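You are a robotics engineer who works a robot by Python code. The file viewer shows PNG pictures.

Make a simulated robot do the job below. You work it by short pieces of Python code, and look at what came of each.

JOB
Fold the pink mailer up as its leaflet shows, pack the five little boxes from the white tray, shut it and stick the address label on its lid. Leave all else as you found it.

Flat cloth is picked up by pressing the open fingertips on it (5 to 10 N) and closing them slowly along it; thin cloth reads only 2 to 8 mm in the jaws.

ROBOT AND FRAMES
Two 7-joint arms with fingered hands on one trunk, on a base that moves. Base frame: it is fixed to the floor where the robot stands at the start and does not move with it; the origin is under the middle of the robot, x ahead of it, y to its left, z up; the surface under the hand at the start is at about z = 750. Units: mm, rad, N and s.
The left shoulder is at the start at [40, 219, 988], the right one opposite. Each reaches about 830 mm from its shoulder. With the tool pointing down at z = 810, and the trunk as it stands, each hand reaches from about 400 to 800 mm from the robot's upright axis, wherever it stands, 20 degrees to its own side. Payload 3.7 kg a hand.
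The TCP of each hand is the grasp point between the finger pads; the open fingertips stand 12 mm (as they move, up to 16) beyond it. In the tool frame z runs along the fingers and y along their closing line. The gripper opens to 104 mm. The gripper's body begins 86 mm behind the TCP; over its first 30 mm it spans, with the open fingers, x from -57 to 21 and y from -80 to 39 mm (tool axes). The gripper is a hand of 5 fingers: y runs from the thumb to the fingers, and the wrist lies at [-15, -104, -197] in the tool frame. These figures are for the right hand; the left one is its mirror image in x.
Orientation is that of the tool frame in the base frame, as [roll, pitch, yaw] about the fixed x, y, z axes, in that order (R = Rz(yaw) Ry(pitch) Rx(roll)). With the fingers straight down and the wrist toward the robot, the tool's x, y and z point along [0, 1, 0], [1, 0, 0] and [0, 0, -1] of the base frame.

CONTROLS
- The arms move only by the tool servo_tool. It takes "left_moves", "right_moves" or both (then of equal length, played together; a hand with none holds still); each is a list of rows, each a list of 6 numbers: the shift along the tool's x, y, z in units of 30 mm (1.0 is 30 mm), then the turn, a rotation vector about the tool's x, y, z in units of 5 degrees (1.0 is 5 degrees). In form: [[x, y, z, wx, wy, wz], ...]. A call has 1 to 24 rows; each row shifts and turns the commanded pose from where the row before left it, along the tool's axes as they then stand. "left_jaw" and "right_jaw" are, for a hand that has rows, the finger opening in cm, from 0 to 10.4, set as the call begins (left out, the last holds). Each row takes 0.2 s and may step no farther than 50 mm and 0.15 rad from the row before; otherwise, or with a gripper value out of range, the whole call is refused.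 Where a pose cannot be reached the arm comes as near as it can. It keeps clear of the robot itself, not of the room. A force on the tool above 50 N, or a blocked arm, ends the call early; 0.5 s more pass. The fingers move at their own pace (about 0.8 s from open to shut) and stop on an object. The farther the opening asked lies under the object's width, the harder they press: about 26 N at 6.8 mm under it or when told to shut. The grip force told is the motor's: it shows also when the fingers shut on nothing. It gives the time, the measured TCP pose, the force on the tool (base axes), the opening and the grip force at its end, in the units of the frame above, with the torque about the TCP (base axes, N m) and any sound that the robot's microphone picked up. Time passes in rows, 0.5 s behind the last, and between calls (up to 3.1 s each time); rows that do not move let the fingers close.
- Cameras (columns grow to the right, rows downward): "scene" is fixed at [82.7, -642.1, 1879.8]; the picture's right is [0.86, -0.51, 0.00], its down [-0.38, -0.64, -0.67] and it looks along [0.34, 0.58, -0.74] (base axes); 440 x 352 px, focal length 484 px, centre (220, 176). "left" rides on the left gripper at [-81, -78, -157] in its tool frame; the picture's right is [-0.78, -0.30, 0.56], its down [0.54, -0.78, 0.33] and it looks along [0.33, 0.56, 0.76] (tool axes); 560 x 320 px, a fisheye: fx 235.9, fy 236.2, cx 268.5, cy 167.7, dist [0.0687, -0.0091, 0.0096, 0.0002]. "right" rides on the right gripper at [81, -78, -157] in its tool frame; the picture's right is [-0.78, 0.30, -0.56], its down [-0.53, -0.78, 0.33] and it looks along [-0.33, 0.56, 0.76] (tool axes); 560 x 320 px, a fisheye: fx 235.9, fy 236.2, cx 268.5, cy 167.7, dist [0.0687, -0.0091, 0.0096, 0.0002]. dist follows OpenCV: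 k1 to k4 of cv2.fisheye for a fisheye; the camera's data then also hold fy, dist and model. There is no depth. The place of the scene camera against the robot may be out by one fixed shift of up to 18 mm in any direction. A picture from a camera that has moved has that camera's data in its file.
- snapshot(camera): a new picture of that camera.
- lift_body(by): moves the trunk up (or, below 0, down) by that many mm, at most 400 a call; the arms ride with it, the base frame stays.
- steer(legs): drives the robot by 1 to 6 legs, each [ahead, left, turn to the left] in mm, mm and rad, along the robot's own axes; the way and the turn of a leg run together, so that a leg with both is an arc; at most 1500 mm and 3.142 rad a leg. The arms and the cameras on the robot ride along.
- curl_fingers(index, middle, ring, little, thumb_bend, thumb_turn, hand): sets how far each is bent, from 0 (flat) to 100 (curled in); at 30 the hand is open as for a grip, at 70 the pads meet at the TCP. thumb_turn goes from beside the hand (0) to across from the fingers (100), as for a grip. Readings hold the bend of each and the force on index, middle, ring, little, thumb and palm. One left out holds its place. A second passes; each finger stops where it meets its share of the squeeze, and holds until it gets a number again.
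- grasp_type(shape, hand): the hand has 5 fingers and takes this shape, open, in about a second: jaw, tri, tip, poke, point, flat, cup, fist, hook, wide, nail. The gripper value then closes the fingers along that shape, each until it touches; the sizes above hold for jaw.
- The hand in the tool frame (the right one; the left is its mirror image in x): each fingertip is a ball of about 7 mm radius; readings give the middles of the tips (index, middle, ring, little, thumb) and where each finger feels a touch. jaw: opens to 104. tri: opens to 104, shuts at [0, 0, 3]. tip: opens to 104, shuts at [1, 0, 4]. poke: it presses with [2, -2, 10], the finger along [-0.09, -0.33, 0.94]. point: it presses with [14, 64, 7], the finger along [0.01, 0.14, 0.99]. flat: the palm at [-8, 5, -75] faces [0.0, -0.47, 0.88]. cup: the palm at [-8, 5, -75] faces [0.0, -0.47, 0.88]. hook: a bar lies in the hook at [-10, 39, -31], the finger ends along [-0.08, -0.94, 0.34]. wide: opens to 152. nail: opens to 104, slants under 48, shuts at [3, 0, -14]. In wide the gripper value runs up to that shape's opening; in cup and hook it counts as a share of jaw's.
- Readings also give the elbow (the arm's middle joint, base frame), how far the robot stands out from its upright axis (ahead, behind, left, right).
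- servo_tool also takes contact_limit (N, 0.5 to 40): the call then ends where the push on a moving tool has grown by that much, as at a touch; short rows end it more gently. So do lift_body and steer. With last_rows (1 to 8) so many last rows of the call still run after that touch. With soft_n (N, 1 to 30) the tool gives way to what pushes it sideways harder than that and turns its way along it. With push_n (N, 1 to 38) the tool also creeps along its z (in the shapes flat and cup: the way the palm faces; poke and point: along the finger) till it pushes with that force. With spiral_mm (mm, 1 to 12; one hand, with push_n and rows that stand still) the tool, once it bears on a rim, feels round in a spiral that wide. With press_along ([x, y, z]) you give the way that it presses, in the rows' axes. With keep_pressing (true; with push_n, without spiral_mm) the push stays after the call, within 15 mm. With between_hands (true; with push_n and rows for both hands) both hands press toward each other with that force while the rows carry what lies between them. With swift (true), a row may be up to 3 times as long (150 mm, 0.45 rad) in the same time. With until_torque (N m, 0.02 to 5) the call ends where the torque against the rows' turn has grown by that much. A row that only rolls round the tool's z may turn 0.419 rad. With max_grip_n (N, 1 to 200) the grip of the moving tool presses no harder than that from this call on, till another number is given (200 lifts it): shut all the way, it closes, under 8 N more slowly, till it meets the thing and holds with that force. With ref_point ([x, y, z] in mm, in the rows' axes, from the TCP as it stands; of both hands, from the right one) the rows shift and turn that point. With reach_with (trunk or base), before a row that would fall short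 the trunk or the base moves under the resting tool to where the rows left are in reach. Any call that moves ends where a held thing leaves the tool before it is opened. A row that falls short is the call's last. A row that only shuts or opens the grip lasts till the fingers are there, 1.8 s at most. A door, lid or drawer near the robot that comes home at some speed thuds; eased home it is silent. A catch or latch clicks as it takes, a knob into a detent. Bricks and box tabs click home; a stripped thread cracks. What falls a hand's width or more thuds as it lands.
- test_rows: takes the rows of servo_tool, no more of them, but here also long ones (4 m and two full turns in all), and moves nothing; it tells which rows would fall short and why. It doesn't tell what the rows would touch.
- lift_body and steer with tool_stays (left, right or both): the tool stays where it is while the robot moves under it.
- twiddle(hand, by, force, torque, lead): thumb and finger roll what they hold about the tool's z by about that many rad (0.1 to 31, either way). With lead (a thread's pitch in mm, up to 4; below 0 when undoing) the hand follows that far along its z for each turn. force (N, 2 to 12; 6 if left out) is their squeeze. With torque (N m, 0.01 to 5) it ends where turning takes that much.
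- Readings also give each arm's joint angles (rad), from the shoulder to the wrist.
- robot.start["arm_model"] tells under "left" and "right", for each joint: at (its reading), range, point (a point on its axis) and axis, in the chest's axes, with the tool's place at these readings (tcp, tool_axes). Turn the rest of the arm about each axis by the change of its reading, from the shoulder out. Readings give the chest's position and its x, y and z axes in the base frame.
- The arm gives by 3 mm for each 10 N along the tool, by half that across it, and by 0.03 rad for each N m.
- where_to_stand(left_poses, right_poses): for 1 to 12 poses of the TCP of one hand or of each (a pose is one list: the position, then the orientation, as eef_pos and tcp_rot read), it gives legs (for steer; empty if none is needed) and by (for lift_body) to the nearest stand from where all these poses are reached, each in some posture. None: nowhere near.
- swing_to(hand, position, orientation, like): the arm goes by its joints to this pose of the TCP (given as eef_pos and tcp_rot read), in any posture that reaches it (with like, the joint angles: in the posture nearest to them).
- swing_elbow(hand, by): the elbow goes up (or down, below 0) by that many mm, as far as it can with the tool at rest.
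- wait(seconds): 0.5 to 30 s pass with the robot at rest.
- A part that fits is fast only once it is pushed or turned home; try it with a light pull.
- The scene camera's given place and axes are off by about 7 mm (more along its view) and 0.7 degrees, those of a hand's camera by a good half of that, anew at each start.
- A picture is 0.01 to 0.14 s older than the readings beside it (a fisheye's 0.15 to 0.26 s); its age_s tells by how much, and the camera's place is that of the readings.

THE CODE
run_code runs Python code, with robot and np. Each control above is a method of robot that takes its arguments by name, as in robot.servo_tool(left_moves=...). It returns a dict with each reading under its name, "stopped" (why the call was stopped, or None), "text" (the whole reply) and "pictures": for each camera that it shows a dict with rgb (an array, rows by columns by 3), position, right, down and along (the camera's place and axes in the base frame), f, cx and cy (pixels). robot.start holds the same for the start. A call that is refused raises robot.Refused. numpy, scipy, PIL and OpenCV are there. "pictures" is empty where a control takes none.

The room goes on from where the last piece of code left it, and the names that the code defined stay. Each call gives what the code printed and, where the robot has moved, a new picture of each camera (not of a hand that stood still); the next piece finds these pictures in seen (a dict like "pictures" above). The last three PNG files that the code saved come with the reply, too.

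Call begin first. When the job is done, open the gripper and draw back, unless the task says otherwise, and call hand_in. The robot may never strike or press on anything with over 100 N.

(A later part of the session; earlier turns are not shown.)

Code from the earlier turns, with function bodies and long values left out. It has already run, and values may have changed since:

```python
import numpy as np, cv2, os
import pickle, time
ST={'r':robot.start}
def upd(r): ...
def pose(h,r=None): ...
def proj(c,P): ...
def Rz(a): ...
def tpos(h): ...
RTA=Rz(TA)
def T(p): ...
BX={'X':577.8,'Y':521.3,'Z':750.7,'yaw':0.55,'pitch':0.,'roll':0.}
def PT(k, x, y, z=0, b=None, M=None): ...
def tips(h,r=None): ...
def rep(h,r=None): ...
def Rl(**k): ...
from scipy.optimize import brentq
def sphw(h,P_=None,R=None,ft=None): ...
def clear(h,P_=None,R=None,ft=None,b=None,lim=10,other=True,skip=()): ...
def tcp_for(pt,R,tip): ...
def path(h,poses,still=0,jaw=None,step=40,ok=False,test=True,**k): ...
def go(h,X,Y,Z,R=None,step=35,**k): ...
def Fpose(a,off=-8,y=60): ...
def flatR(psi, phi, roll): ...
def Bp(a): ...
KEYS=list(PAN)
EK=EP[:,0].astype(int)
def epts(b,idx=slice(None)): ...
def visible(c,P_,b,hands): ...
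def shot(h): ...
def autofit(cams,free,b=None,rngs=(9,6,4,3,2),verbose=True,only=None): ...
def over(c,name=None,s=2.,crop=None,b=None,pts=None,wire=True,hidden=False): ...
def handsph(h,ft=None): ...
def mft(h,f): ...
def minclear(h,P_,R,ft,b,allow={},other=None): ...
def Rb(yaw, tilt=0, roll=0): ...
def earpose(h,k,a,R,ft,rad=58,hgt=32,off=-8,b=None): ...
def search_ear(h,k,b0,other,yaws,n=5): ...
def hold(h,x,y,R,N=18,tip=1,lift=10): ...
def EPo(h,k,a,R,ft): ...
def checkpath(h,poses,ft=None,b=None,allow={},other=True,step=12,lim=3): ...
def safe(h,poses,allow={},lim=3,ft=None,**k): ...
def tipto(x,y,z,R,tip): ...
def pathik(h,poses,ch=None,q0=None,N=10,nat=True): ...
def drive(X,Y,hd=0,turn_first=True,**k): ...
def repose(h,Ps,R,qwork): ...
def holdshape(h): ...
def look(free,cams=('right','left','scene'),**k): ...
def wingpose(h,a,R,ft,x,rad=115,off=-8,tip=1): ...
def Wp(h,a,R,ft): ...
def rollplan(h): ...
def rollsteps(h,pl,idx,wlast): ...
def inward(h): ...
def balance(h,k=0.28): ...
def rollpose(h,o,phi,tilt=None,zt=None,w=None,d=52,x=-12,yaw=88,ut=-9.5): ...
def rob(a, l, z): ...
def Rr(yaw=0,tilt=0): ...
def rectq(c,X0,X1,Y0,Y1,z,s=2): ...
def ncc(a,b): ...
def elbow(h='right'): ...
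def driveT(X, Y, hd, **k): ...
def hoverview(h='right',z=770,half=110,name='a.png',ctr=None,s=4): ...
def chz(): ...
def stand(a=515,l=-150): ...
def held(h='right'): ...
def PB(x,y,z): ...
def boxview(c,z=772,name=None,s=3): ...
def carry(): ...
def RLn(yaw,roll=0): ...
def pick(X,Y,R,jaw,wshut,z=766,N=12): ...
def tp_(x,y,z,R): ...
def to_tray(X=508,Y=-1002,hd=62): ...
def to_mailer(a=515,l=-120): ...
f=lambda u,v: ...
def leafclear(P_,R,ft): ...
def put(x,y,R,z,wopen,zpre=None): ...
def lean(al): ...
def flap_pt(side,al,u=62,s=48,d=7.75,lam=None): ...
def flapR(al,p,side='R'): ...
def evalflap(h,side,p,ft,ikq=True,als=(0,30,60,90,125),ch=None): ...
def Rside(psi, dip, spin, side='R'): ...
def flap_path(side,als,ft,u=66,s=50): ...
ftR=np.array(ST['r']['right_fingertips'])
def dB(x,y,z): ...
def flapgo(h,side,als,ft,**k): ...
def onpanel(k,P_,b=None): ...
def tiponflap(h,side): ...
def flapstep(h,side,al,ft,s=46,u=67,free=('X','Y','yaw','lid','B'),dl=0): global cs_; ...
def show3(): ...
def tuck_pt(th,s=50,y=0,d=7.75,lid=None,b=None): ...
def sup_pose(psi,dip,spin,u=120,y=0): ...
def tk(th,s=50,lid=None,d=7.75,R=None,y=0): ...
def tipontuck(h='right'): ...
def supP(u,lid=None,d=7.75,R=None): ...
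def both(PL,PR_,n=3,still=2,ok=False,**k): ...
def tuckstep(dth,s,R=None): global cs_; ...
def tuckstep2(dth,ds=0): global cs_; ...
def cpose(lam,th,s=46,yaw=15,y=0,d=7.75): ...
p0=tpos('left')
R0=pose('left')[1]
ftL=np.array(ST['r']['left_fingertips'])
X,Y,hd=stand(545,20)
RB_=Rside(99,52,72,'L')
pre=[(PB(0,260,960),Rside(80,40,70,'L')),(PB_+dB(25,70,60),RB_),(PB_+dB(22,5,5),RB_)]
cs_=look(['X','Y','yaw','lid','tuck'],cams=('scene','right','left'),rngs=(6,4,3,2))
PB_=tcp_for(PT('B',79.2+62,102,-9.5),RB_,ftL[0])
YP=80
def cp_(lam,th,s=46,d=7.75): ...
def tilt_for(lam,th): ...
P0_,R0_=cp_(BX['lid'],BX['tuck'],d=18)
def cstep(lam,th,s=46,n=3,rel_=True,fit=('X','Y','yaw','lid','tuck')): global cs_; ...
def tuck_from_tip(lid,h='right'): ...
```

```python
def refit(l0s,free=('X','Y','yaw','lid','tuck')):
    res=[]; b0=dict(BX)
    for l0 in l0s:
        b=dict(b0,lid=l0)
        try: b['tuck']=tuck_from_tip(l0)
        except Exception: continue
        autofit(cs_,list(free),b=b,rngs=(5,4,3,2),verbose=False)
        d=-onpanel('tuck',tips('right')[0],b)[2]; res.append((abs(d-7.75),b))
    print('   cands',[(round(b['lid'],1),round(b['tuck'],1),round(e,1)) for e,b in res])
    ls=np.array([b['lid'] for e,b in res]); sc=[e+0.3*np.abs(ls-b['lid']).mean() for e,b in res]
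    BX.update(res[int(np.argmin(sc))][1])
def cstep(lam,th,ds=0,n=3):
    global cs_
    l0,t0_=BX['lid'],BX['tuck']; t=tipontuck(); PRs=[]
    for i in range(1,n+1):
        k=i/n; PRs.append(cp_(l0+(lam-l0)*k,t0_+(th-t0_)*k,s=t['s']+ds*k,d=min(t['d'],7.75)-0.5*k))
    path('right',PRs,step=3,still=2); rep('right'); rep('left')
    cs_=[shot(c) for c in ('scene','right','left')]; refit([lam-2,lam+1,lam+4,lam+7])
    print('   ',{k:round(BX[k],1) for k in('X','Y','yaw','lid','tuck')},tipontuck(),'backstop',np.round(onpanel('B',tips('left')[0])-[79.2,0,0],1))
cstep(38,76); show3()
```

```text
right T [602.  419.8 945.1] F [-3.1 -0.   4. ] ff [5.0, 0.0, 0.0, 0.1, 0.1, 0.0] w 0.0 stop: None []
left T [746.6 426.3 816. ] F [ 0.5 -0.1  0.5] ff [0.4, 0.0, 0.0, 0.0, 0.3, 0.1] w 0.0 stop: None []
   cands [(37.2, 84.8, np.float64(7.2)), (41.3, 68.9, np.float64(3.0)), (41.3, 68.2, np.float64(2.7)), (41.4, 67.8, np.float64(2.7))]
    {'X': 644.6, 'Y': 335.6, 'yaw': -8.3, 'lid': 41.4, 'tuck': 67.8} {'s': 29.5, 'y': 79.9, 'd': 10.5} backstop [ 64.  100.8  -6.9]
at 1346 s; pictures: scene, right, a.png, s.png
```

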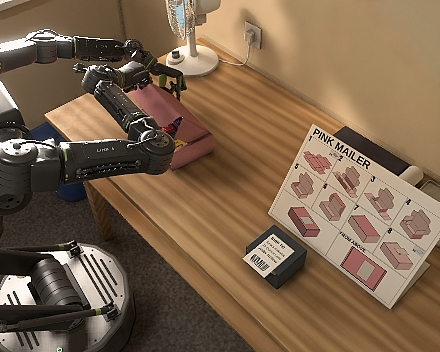

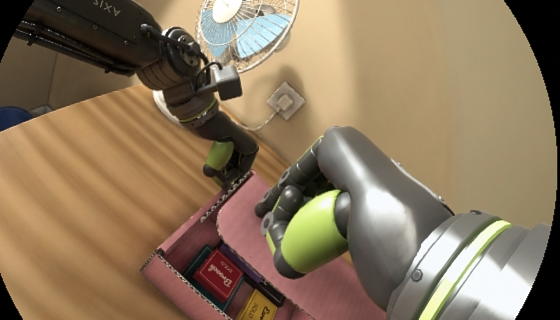

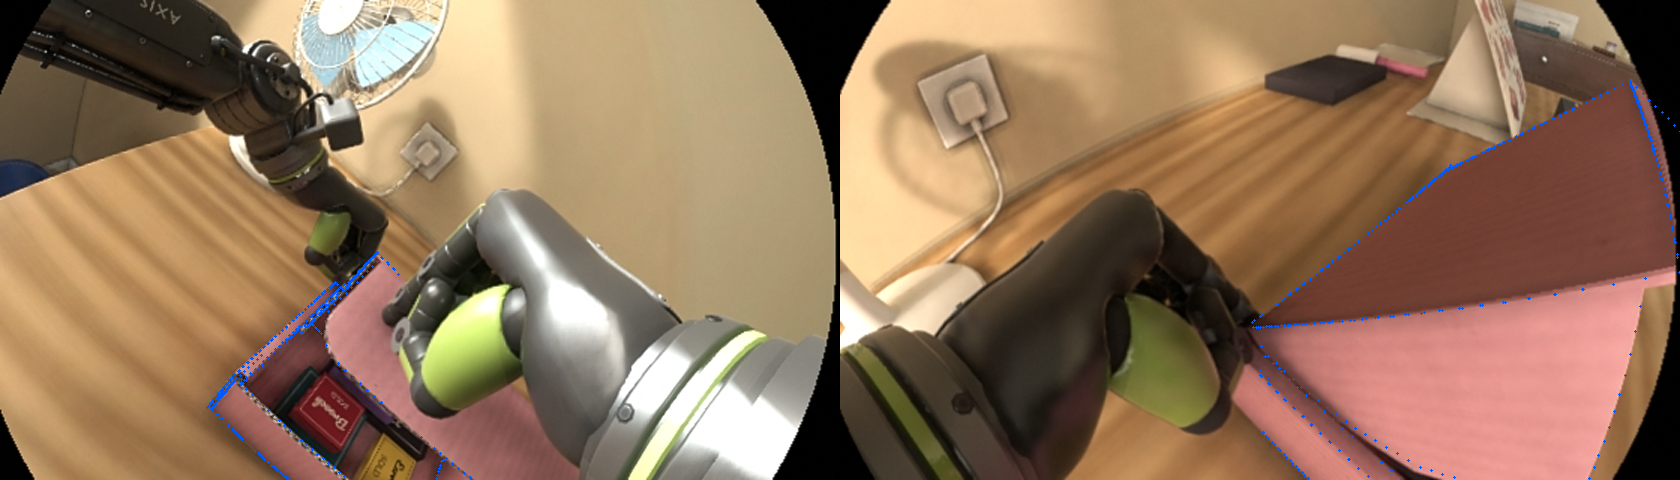

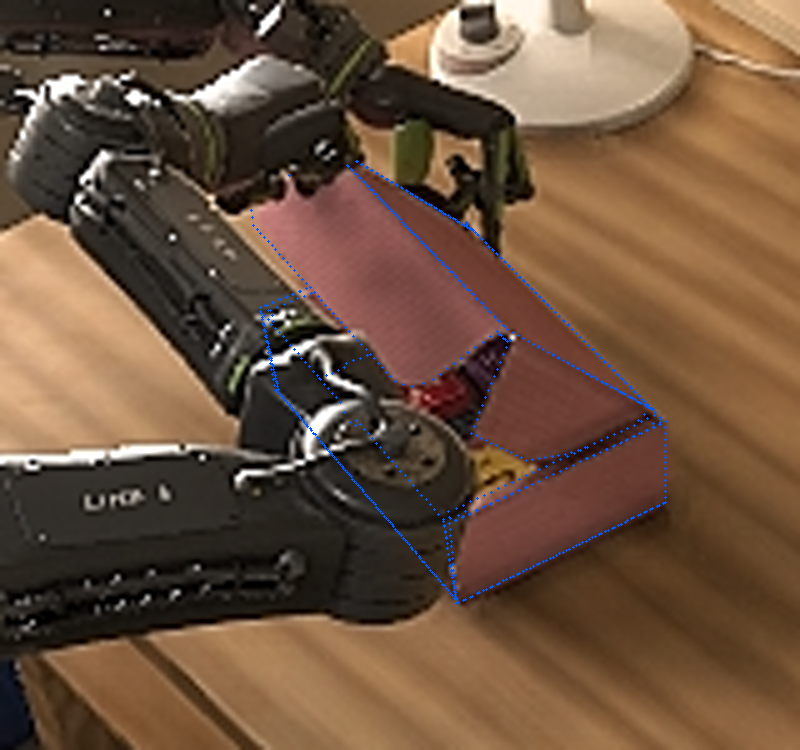

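```python
p0=tpos('right'); R0=pose('right')[1]
path('right',[(p0+dB(-4,0,12),R0),(p0+dB(-2,0,32),R0),(p0+dB(-15,0,60),R0)],step=5,still=3); rep('right'); rep('left')
cs_=[shot(c) for c in ('scene','right','left')]
for l0,t0_ in ((30,53),(34,54)):
    b=dict(BX,lid=l0,tuck=t0_); autofit(cs_,['X','Y','yaw','lid','tuck'],b=b,rngs=(7,5,4,3,2))
BX.update(b); show3()
```

```text
right T [ 587.8  422.2 1003.3] F [-0.   0.1 -0. ] ff [0.0, 0.0, 0.1, 0.0, 0.0, 0.1] w 0.0 stop: None []
left T [746.9 426.5 815.7] F [0.2 0.4 0.7] ff [0.1, 0.1, 0.0, 0.0, 0.5, 0.1] w 0.0 stop: None []
fit X=645.9 Y=335.2 yaw=-8.5 lid=29.2 tuck=62.2 n [319, 297, 166] med 0.45
fit X=646.4 Y=335.2 yaw=-8.7 lid=34.3 tuck=65.0 n [287, 266, 123] med 0.43
at 1350 s; pictures: scene, right, a.png, s.png
```

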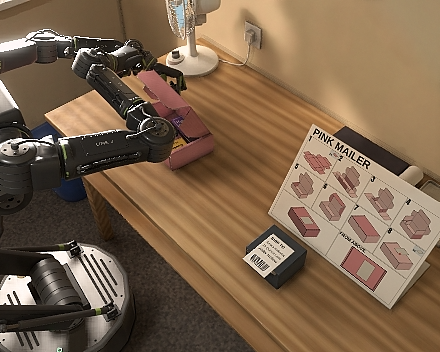

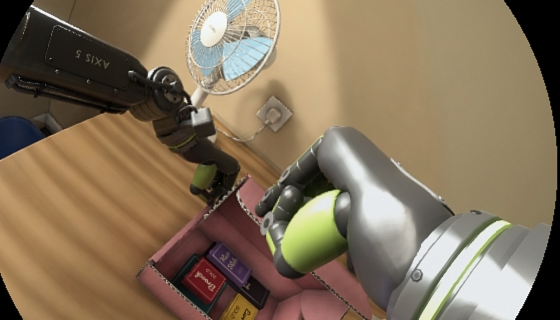

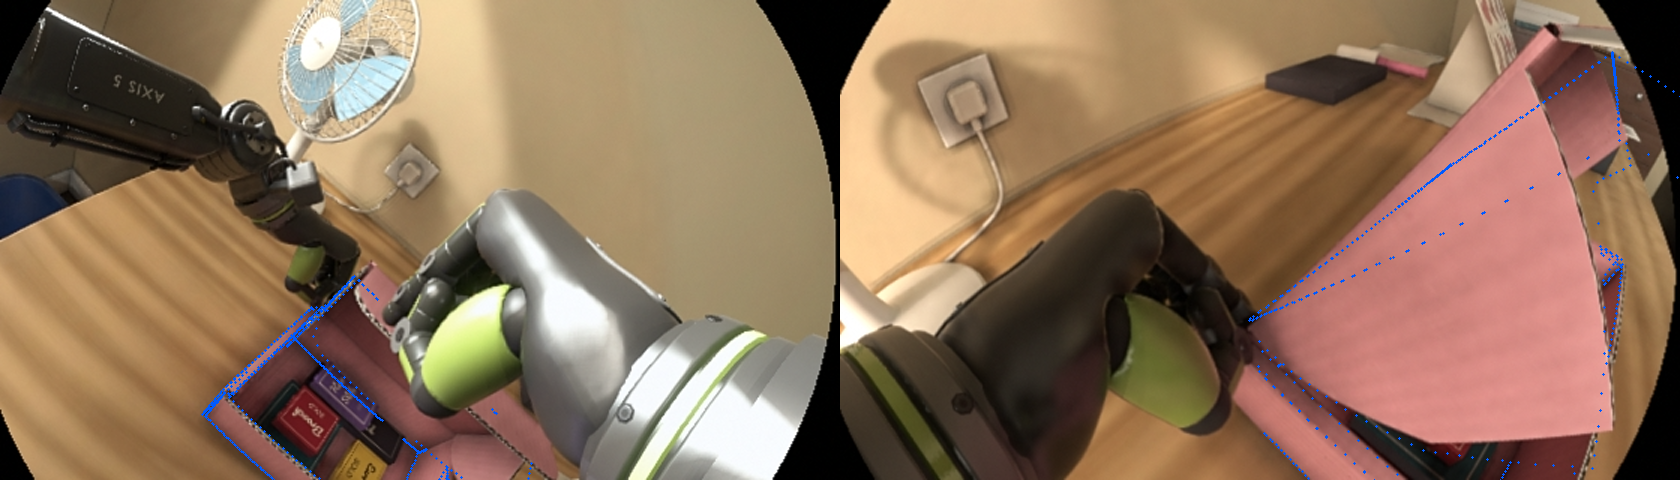

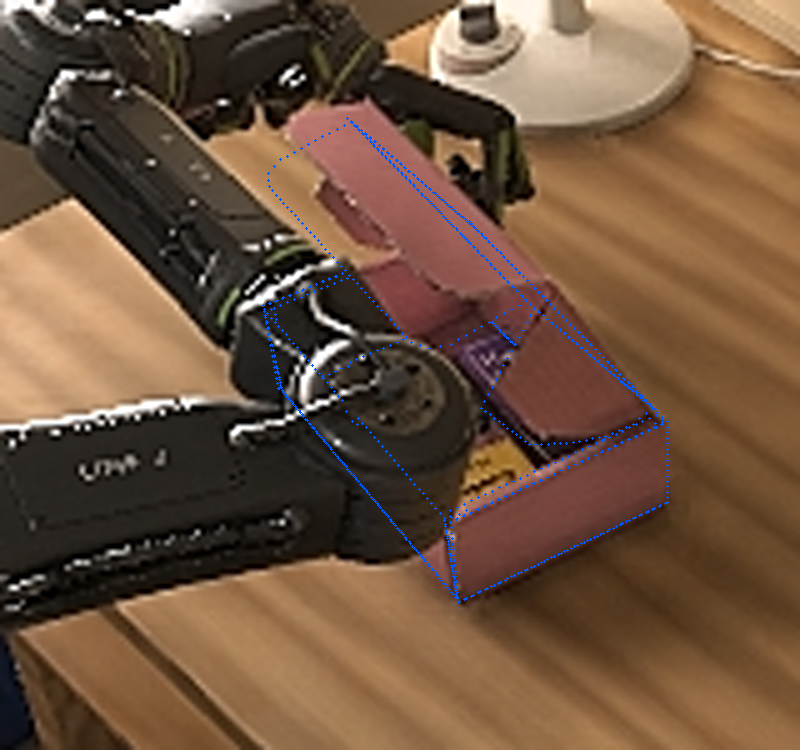

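```python
def gridfit(cams,k1,r1,k2,r2,only=('lid','tuck','fL','fR'),free=('X','Y','yaw'),verbose=True):
    G=[cv2.GaussianBlur(np.log(c['rgb'].astype(np.float32)+20),(0,0),1.2) for c in cams]; best=(-1,)
    sel=np.isin(EK,[KEYS.index(k) for k in only]); vis=None
    for a in r1:
        for j,t in enumerate(r2):
            b=dict(BX); b[k1]=a; b[k2]=t; P_,Tn=epts(b); P_=P_[sel]; Tn=Tn[sel]; sc=0
            if j%4==0: vis=[visible(c,P_,b,c.get('hands',[])) for c in cams]
            for c,im,v in zip(cams,G,vis):
                uv=proj(c,P_@RTA.T); tt=proj(c,(P_+Tn)@RTA.T)-uv; tt/=np.linalg.norm(tt,axis=1)[:,None]+1e-9; n=np.c_[-tt[:,1],tt[:,0]]
                Hh,Ww=im.shape[:2]; v=v&(uv[:,0]>4)&(uv[:,0]<Ww-5)&(uv[:,1]>4)&(uv[:,1]<Hh-5)
                if 'hand' in c: v=v&(np.hypot(uv[:,0]-268.5,uv[:,1]-167.7)<272)
                if v.sum()==0: continue
                f=lambda q:cv2.remap(im,q[None,:,0].astype(np.float32),q[None,:,1].astype(np.float32),cv2.INTER_LINEAR)[0]
                g=np.linalg.norm(f(uv[v]+1.5*n[v])-f(uv[v]-1.5*n[v]),axis=1); sc+=(np.minimum(g,0.3)-0.08).sum()
            if sc>best[0] or len(best)==1: best=(sc,a,t)
    BX[k1],BX[k2]=best[1:]; autofit(cams,list(free)+[k1,k2],rngs=(4,3,2),verbose=verbose); return best
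t0=time.time(); BX.update(X=644.5,Y=335.5,yaw=-8.4)
print(gridfit(cs_,'lid',np.arange(20,36,1.5),'tuck',np.arange(45,66,3)),time.time()-t0); show3()
```

```text
fit X=645.2 Y=335.1 yaw=-8.6 lid=27.6 tuck=47.2 n [367, 340, 172] med 0.43
(np.float32(50.93786), np.float64(27.5), np.int64(48)) 1.1811621189117432
at 1350 s; pictures: a.png, s.png
```

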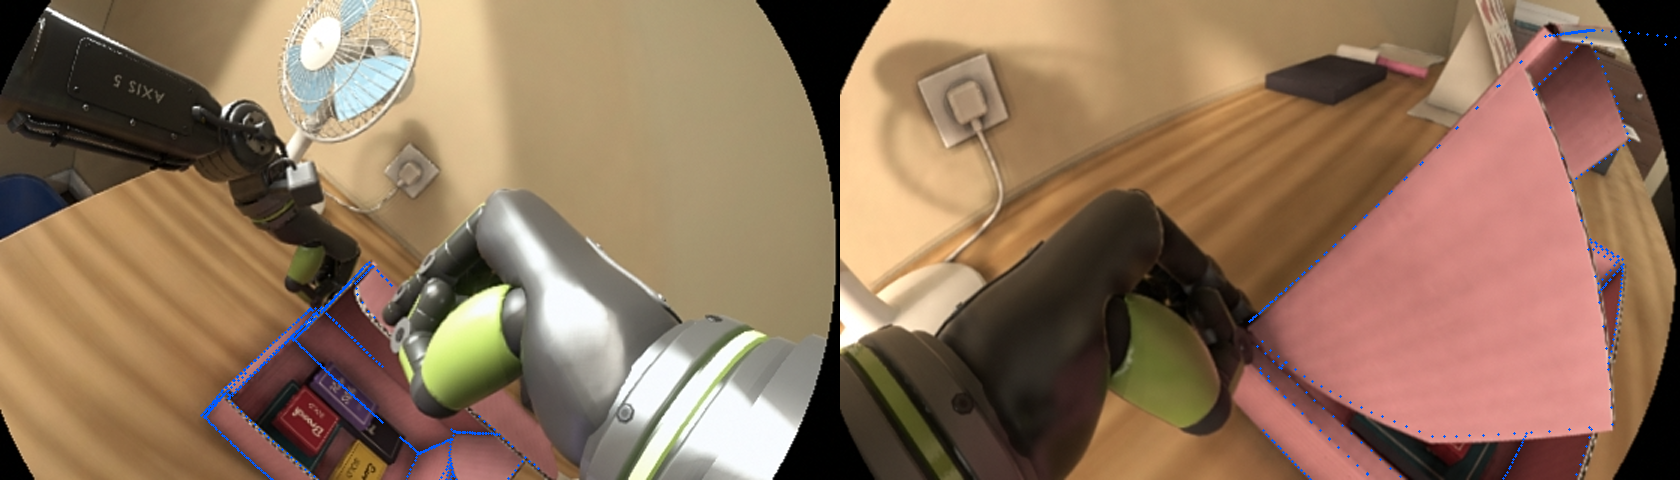

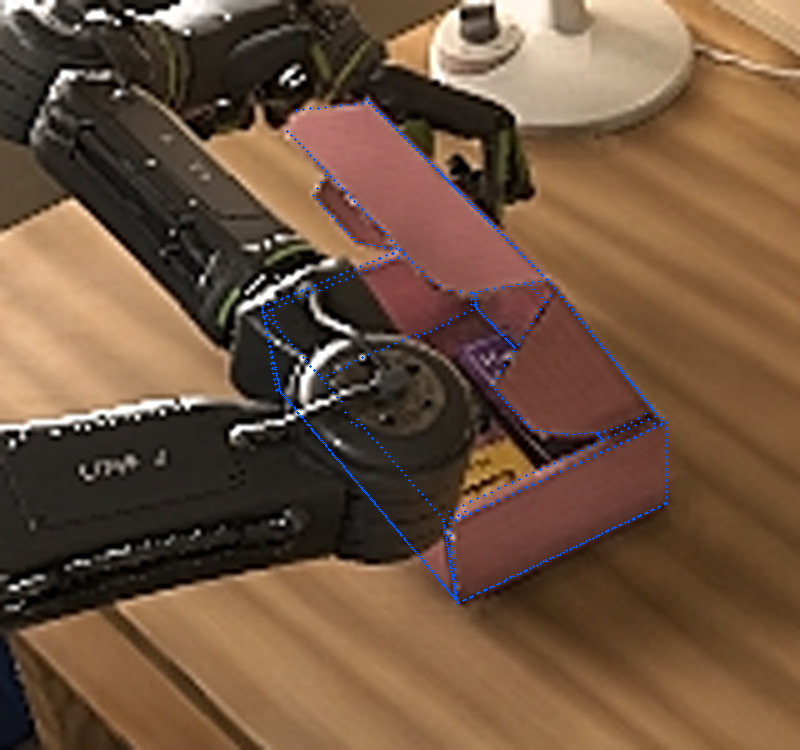

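```python
YP=60
Rq=Rb(20,18)
def cq(lam,th,s,d=7.75,R=None):
    R=Rq if R is None else R; pt,b=tuck_pt(th,s=s,lid=lam,y=YP,d=d); return (tcp_for(pt,R,ftR[0]),R)
safe('right',[cq(27.6,47,18,d=40),cq(27.6,47,18,d=14)],step=15,lim=2,still=1)
path('right',[cq(l,49,18) for l in (29,35,42,48,54,59)],step=6,still=2,contact_limit=8); rep('right'); rep('left')
cs_=[shot(c) for c in ('scene','right','left')]
print(gridfit(cs_,'lid',np.arange(52,66,1.5),'tuck',np.arange(42,60,3)),tipontuck()); show3()
```

```text
right T [578.  403.3 911.9] F [-0.5  0.4  1.8] ff [1.8, 0.0, 0.0, 0.1, 0.1, 0.0] w 0.0 stop: None []
left T [746.4 426.5 815. ] F [-0.   0.  -0.2] ff [0.2, 0.1, 0.1, 0.1, 0.2, 0.0] w 0.0 stop: None []
fit X=644.5 Y=335.5 yaw=-8.5 lid=59.2 tuck=53.7 n [302, 186, 152] med 0.33
(np.float32(45.045288), np.float64(59.5), np.int64(54)) {'s': 20.6, 'y': 58.7, 'd': 11.4}
at 1356 s; pictures: scene, right, a.png, s.png
```

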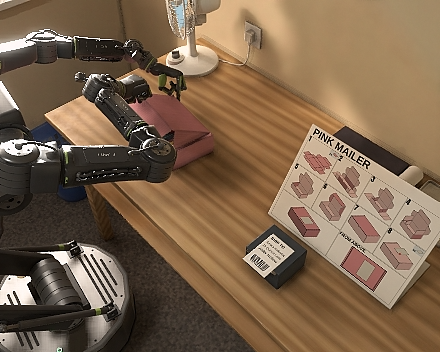

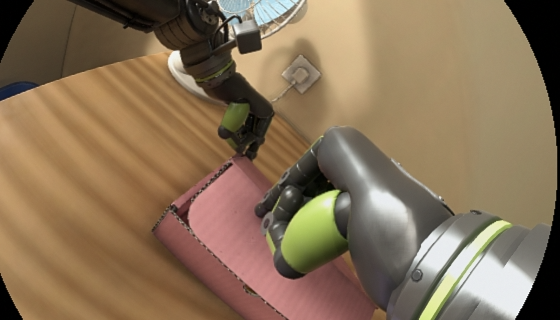

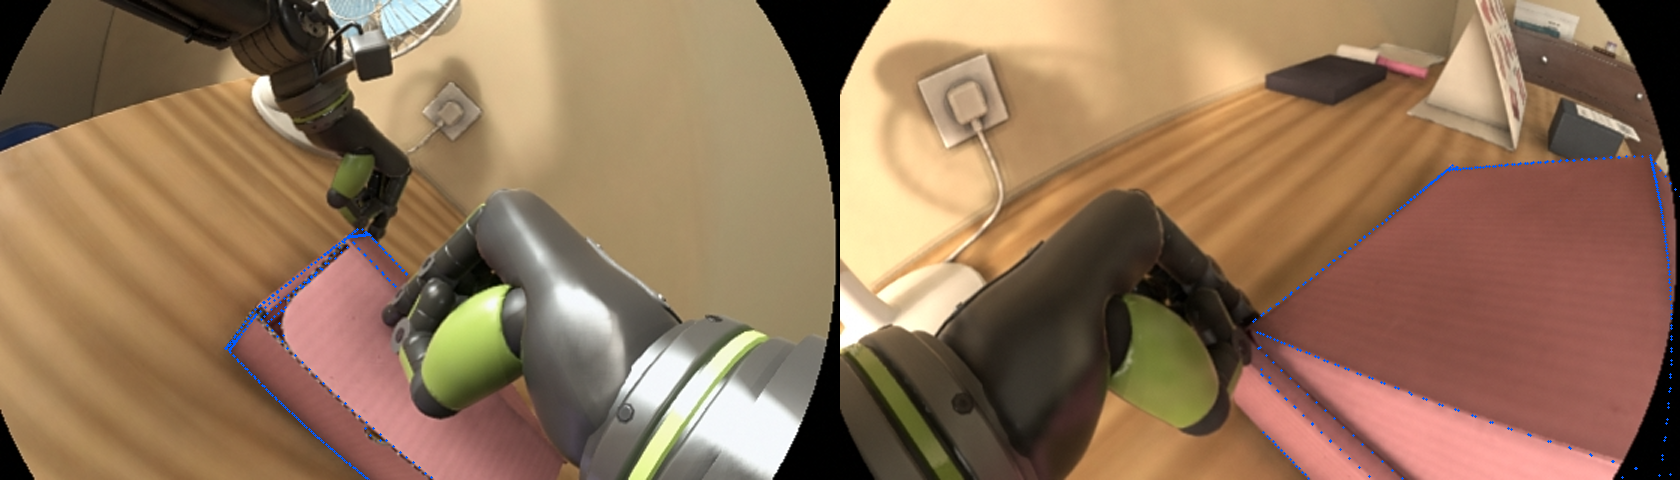

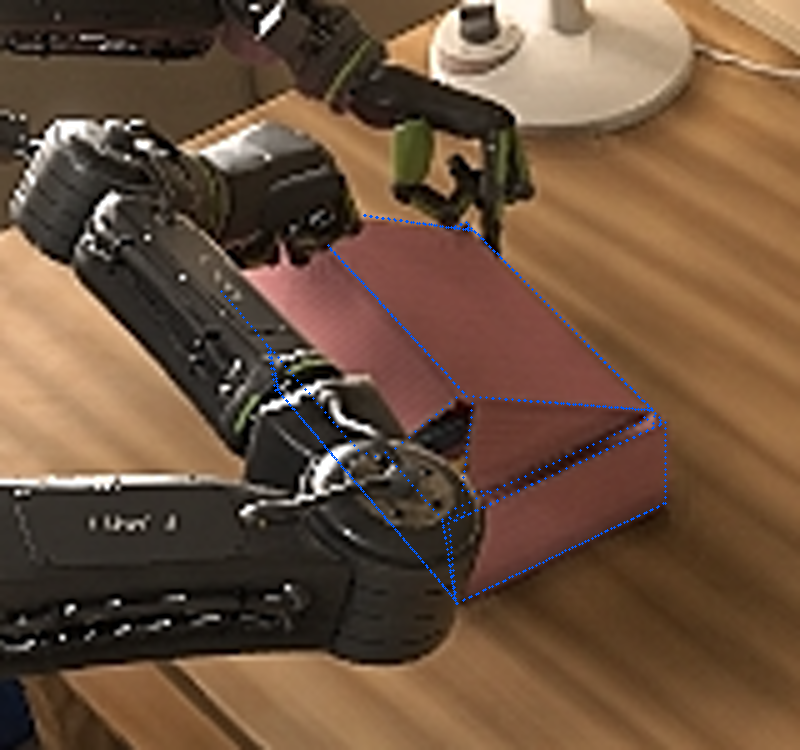

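```python
path('right',[cq(l,49,18) for l in (52,45,38,33)]+[cq(33,47,30,d=25)],step=8,still=3); rep('right')
cs_=[shot(c) for c in ('scene','right','left')]
print(gridfit(cs_,'lid',np.arange(34,52,1.5),'tuck',np.arange(42,58,3)),tipontuck()); show3()
# finger's back against the free edge
def edge_pt(lam,th,y): return PT('tuck',379.7,y,0,dict(BX,lid=lam,tuck=th))
FD=np.array([-0.09,-0.33,0.94]); FD/=np.linalg.norm(FD)
def epose(lam,th,tilt,up=7,gap=0,y=70,yaw=15):
    R=Rb(yaw,tilt); fd=T(R@FD); ey=Rz(BX['yaw'])@np.array([0,1.,0]); n=np.cross(ey,fd); n/=np.linalg.norm(n)
    if (Rz(-BX['yaw'])@n)[0]<0: n=-n
    tip=edge_pt(lam,th,y)-n*(7.8+gap)+fd*up
    return tcp_for(tip,R,ftR[0]),R
L0_=BX['lid']; EP_=[(L0_,BX['tuck'],2),(L0_+1,60,3),(L0_+2,72,6),(L0_+2,84,12),(L0_+2,95,18)]
for l,t,ti in EP_:
    P_,R=epose(l,t,ti); print(l,t,np.round(Rz(-BX['yaw'])@(P_-PB(0,0,0))),minclear('right',P_,R,ftR,dict(BX,lid=l,tuck=t),{'tuck':['index3','index2']},sphw('left')))
print(pathik('right',[epose(*e) for e in EP_],q0=ST['r']['right_joint angles']))
```

```text
right T [626.9 394.6 988.7] F [ 0.5 -0.4  0.8] ff [0.0, 0.0, 0.0, 0.0, 0.0, 0.0] w 0.0 stop: None []
fit X=644.2 Y=335.0 yaw=-8.4 lid=37.7 tuck=51.6 n [404, 184, 160] med 0.38
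(np.float32(54.66559), np.float64(38.5), np.int64(48)) {'s': 12.8, 'y': 57.9, 'd': 36.4}
37.73868771617634 51.59594970407575 [-94.  67. 949.] (21.990121507538348, 'tuck', 'middle2')
38.73868771617634 60 [-95.  67. 935.] (19.69323340512515, 'tuck', 'middle1')
39.73868771617634 72 [-93.  67. 918.] (14.095434296740954, 'tuck', 'middle1')
39.73868771617634 84 [-86.  67. 904.] (10.190466132161099, 'tuck', 'middle1')
39.73868771617634 95 [-78.  67. 892.] (6.717635671096314, 'tuck', 'middle1')
(0.31, [1.36, 0.13, -1.29, 1.84, 0.75, -1.7, 1.26], [1.24, 0.2, -1.51, 1.94, 0.31, -1.55, 1.42])
at 1360 s; pictures: scene, right, a.png, s.png
```

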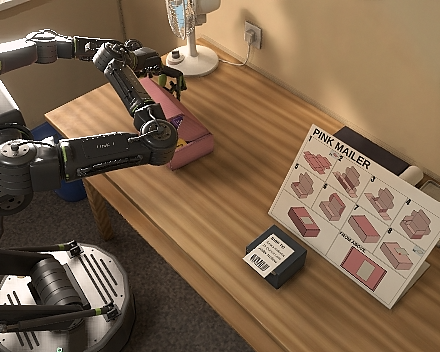

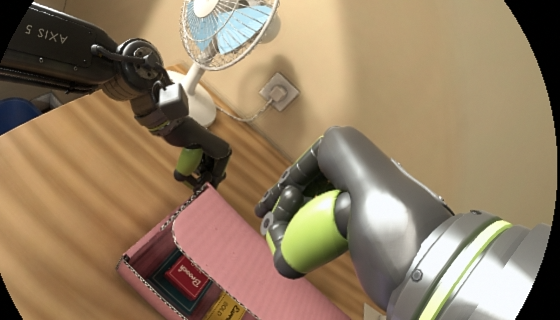

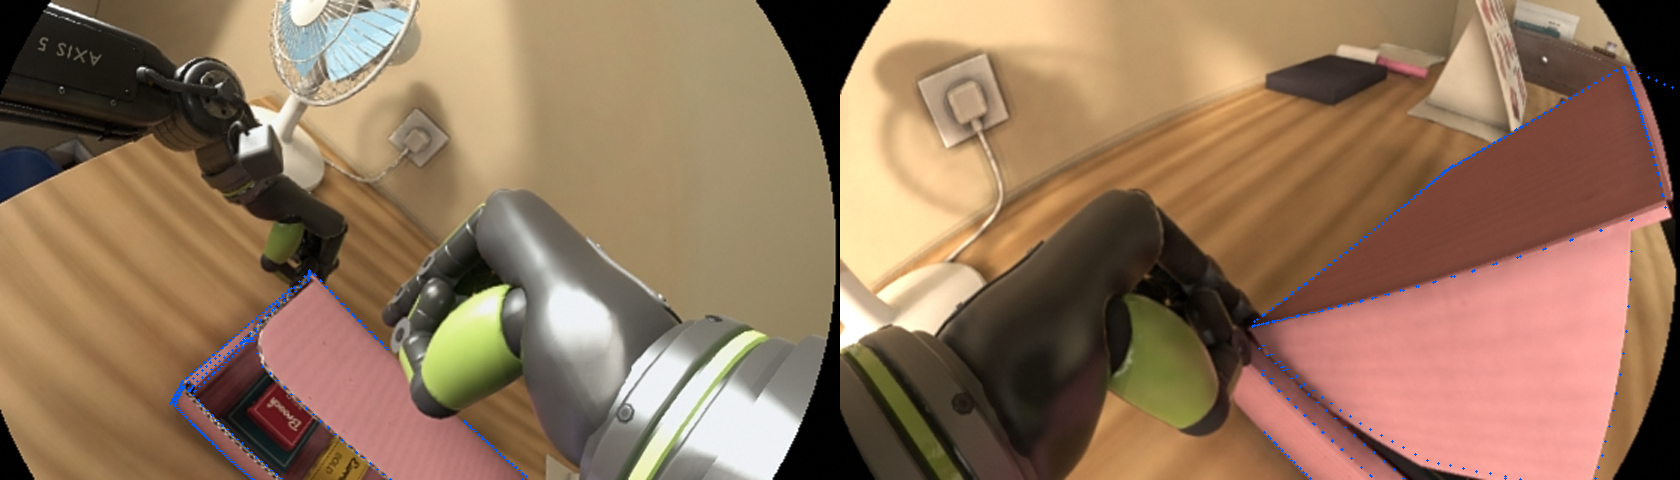

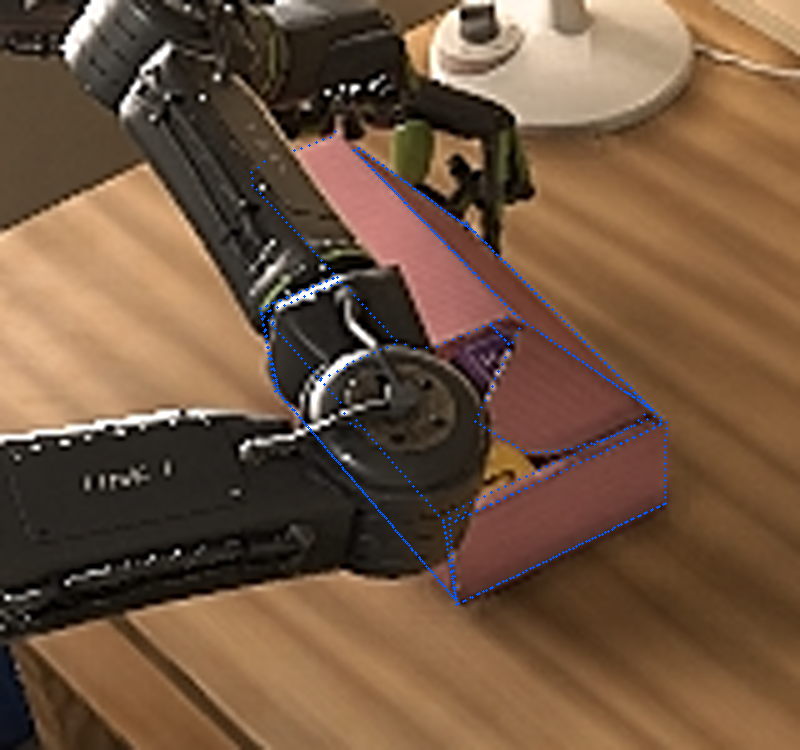

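```python
P_,R=epose(BX['lid'],BX['tuck'],0,up=1,gap=5)
safe('right',[(P_+dB(-10,0,45),R),(P_+dB(-6,0,0),R),(P_,R)],step=15,lim=2,still=3); rep('right')
cs_=[shot(c) for c in ('scene','right','left')]
autofit(cs_,['X','Y','yaw','lid','tuck'],rngs=(5,4,3,2)); print(tipontuck()); show3()
over(cs_[1],'b.png',6,crop=(190,140,330,260),pts=[tips('right')[0]]);
```

```text
right T [557.4 419.5 954.9] F [ 0.  -0.2 -0.3] ff [0.0, 0.0, 0.0, 0.1, 0.1, 0.0] w 0.0 stop: None []
fit X=644.2 Y=335.3 yaw=-8.5 lid=37.4 tuck=52.9 n [406, 314, 160] med 0.37
{'s': 86.0, 'y': 71.8, 'd': 1.9}
at 1363 s; pictures: scene, right, a.png, s.png, b.png
```

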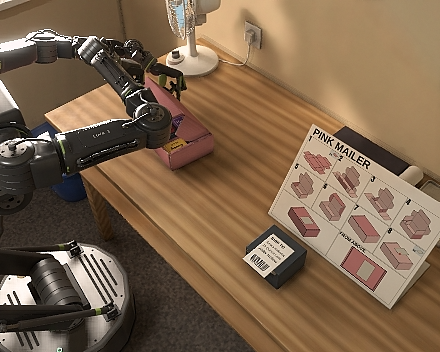

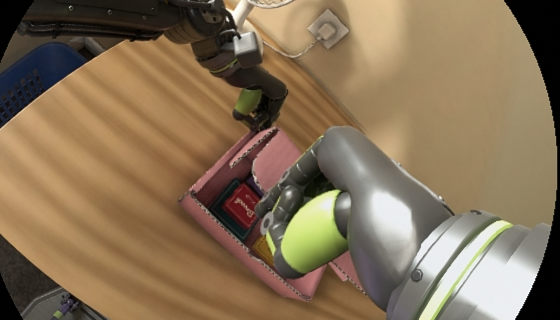

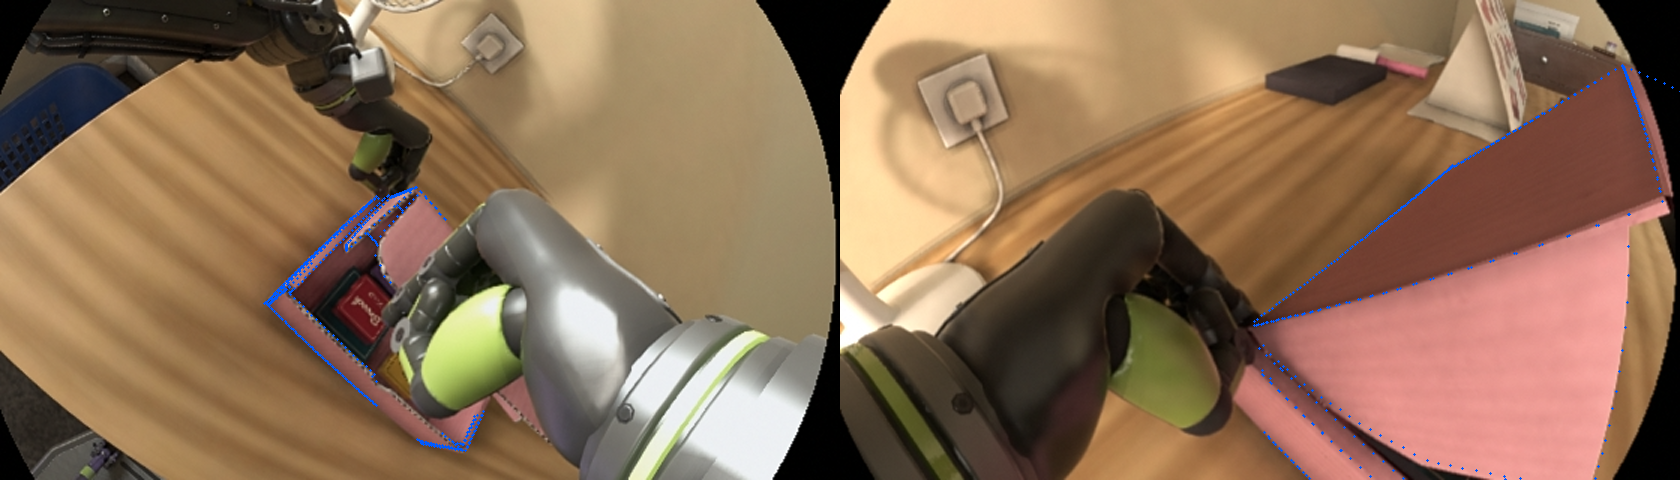

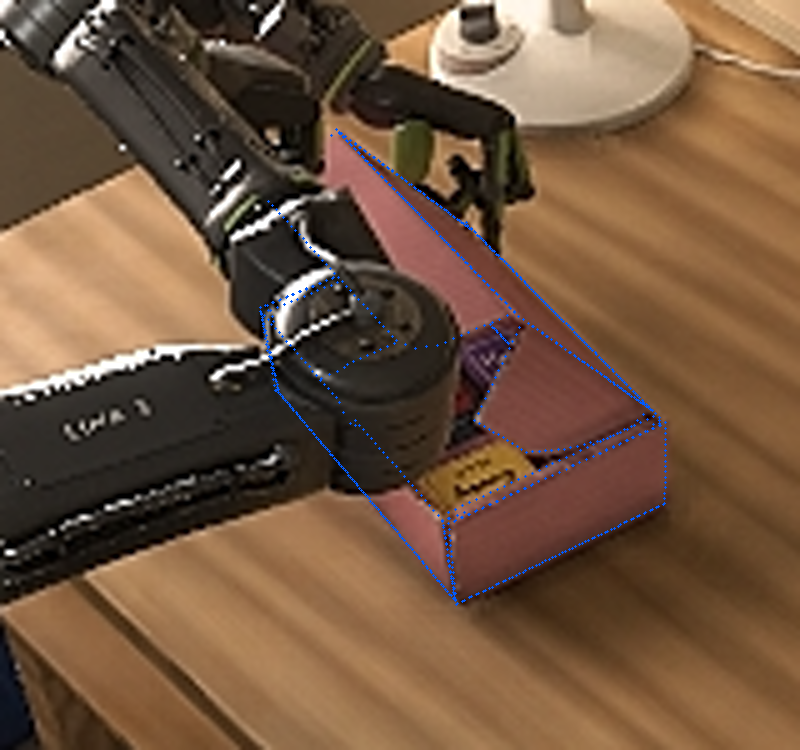

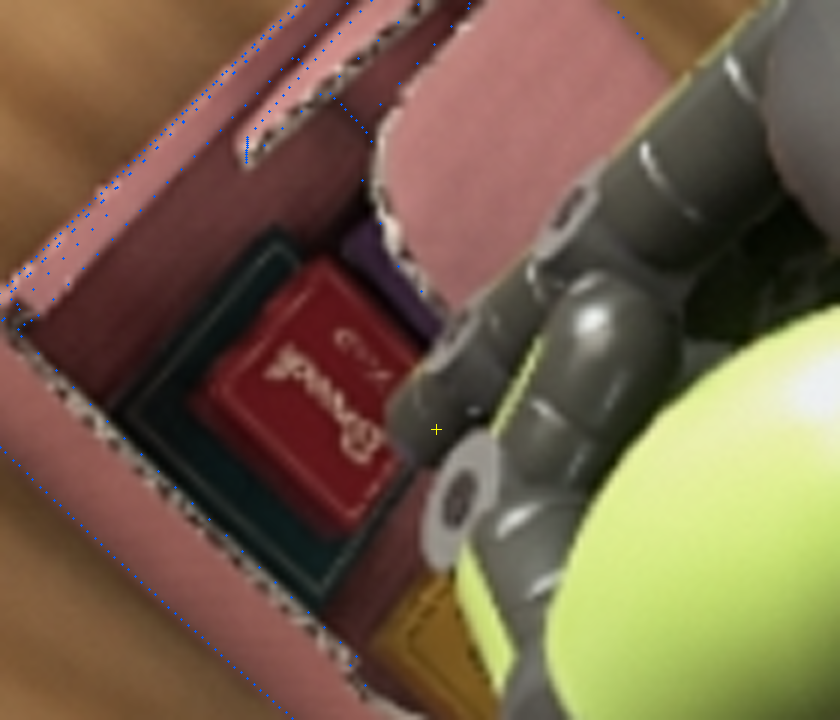

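```python
L0_=BX['lid']
path('right',[epose(L0_,t,0,up=1.5) for t in (BX['tuck'],58,64,70,76)],step=4,still=2,contact_limit=10); rep('right'); rep('left')
cs_=[shot(c) for c in ('scene','right','left')]
print(gridfit(cs_,'lid',np.arange(30,46,1.5),'tuck',np.arange(52,84,3)),tipontuck()); show3()
over(cs_[1],'b.png',6,crop=(190,140,330,260),pts=[tips('right')[0]]);
```

```text
right T [570.  413.3 926.9] F [-2.4  0.3  1.4] ff [3.1, 0.0, 0.1, 0.0, 0.1, 0.0] w 0.0 stop: None []
left T [746.4 426.4 815.1] F [1.1 0.  0.2] ff [0.8, 0.0, 0.0, 0.0, 0.0, 0.1] w 0.0 stop: None []
fit X=644.9 Y=334.5 yaw=-8.5 lid=34.8 tuck=73.3 n [394, 308, 193] med 0.40
(np.float32(59.611664), np.float64(34.5), np.int64(70)) {'s': 83.4, 'y': 69.2, 'd': -4.9}
at 1366 s; pictures: scene, right, a.png, s.png, b.png
```

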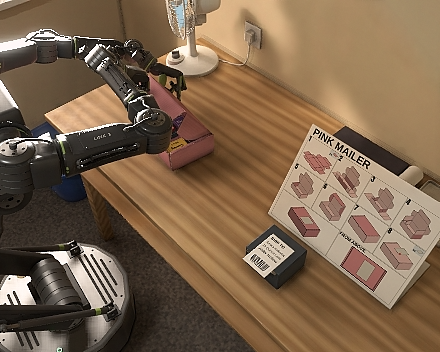

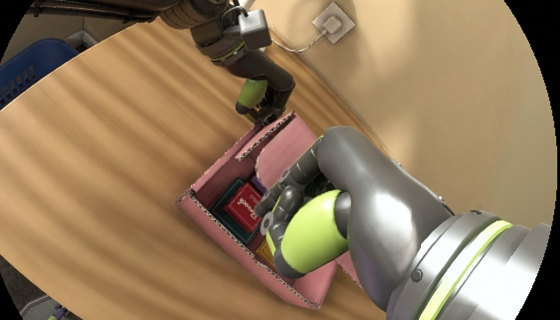

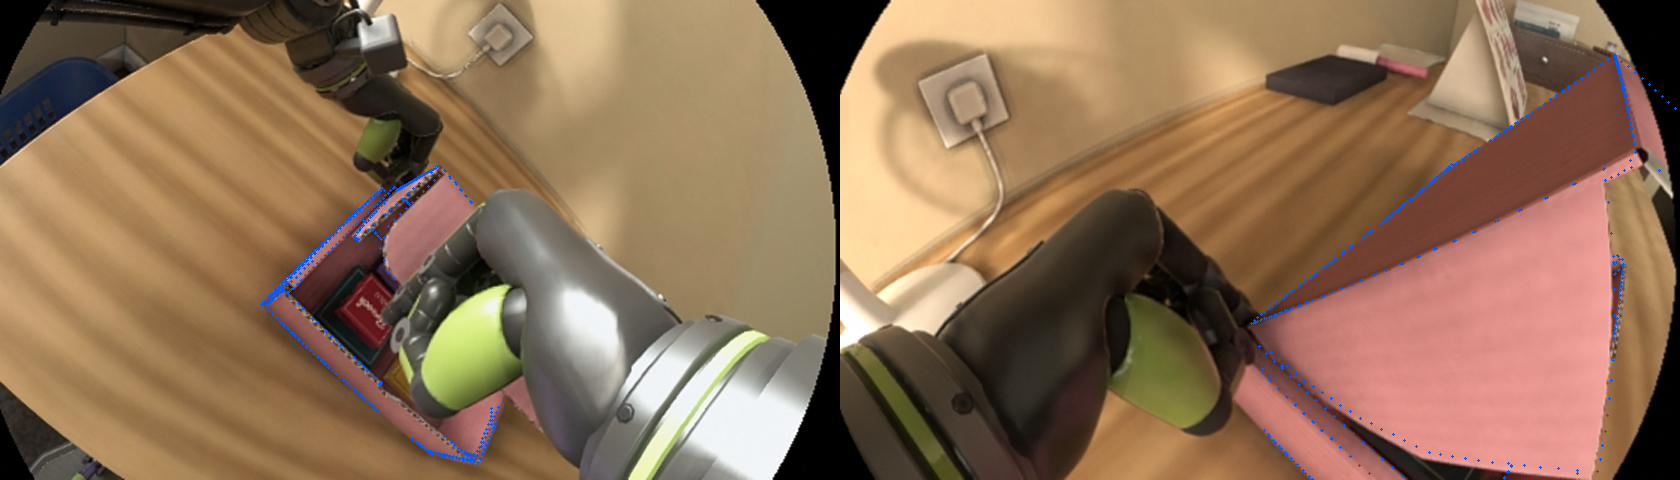

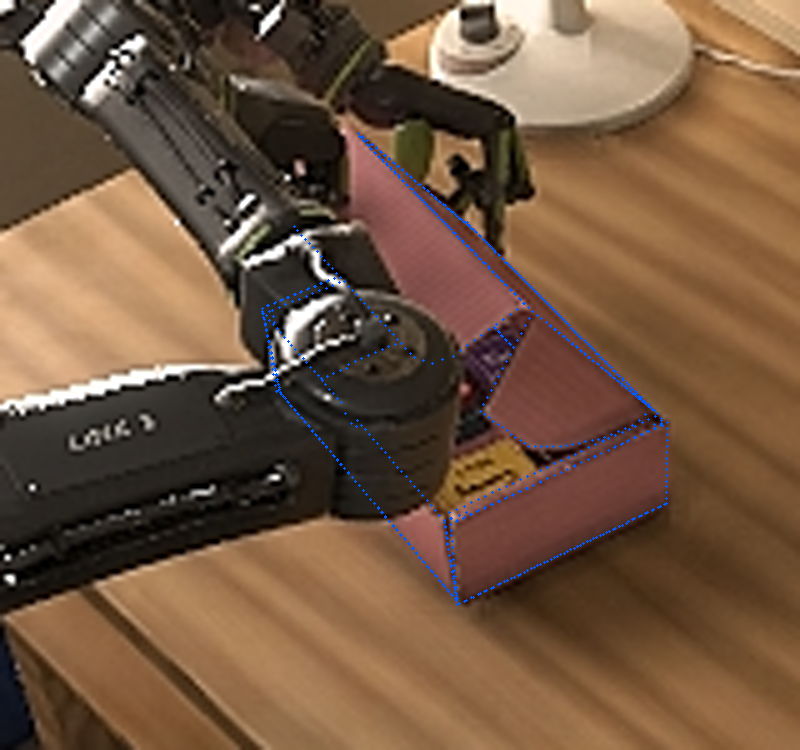

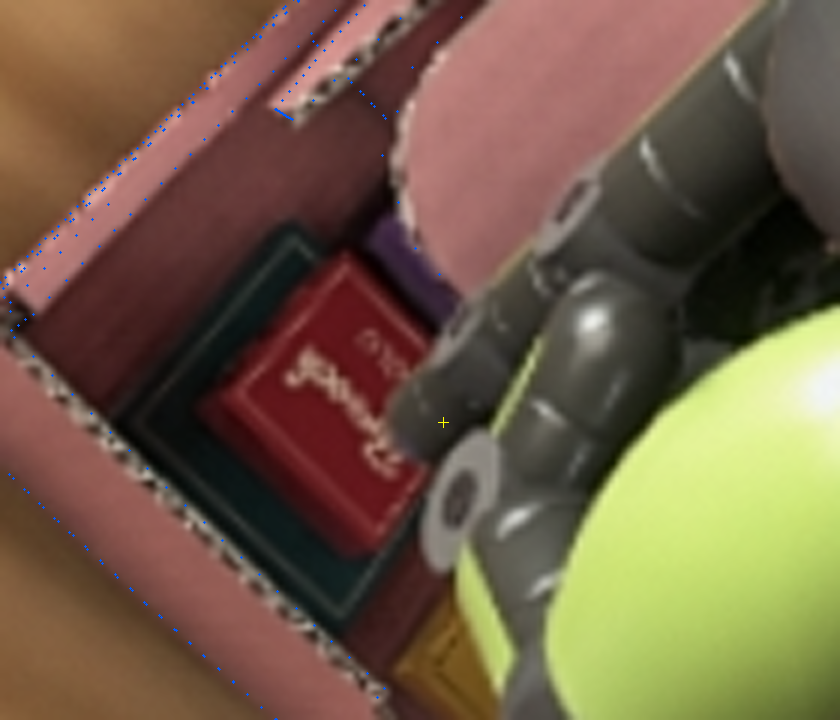

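```python
def estep(dth,dl=0,tilt=0):
    global cs_
    R=pose('right')[1]; fd=T(R@FD); up=float((tips('right')[0]-edge_pt(BX['lid'],BX['tuck'],70))@fd); print('up',round(up,1))
    P0_,_=epose(BX['lid'],BX['tuck'],0,up=up); off=tpos('right')-P0_
    poses=[(epose(BX['lid']+dl*k,BX['tuck']+dth*k,tilt,up=up)[0]+off,Rb(15,tilt)) for k in (1/3,2/3,1)]
    print(minclear('right',*poses[-1],ftR,dict(BX,lid=BX['lid']+dl,tuck=BX['tuck']+dth),{'tuck':['index3','index2']},sphw('left')))
    path('right',poses,step=4,still=2,contact_limit=10); rep('right'); rep('left')
    cs_=[shot(c) for c in ('scene','right','left')]; l0,t0_=BX['lid'],BX['tuck']
    gridfit(cs_,'lid',np.arange(l0-7,l0+dl+5,1.5),'tuck',np.arange(t0_-3,t0_+dth+6,3)); print(tipontuck())
estep(13,1); estep(12,1); show3()
over(cs_[1],'b.png',6,crop=(190,140,330,260),pts=[tips('right')[0]]);
```

```text
up 11.4
(0.948251475527691, 'tuck', 'middle1')
right T [574.9 415.3 909.7] F [-3.1  1.1  3. ] ff [0.9, 3.0, 0.0, 0.0, 0.0, 0.0] w 0.0 stop: None []
left T [746.5 427.4 816.3] F [ 2.8 -0.9  0.1] ff [4.0, 0.0, 0.1, 0.1, 0.0, 0.0] w 0.0 stop: None []
fit X=646.1 Y=333.9 yaw=-9.1 lid=36.7 tuck=84.2? n [384, 317, 201] med 0.37
{'s': 85.0, 'y': 72.1, 'd': -1.7}
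up 11.3
(-6.702810078001997, 'tuck', 'middle1')
right T [581.3 413.9 895.1] F [-4.7  0.8  4.1] ff [0.0, 6.2, 0.0, 0.0, 0.0, 0.0] w 0.0 stop: None []
left T [746.3 427.5 816.4] F [ 4.2 -1.  -0.1] ff [4.0, 0.0, 0.0, 0.1, 0.0, 0.0] w 0.0 stop: None []
fit X=646.6 Y=334.3 yaw=-8.9 lid=38.6 tuck=78.6? n [354, 307, 186] med 0.41
{'s': 80.8, 'y': 70.6, 'd': -21.9}
at 1370 s; pictures: scene, right, a.png, s.png, b.png
```

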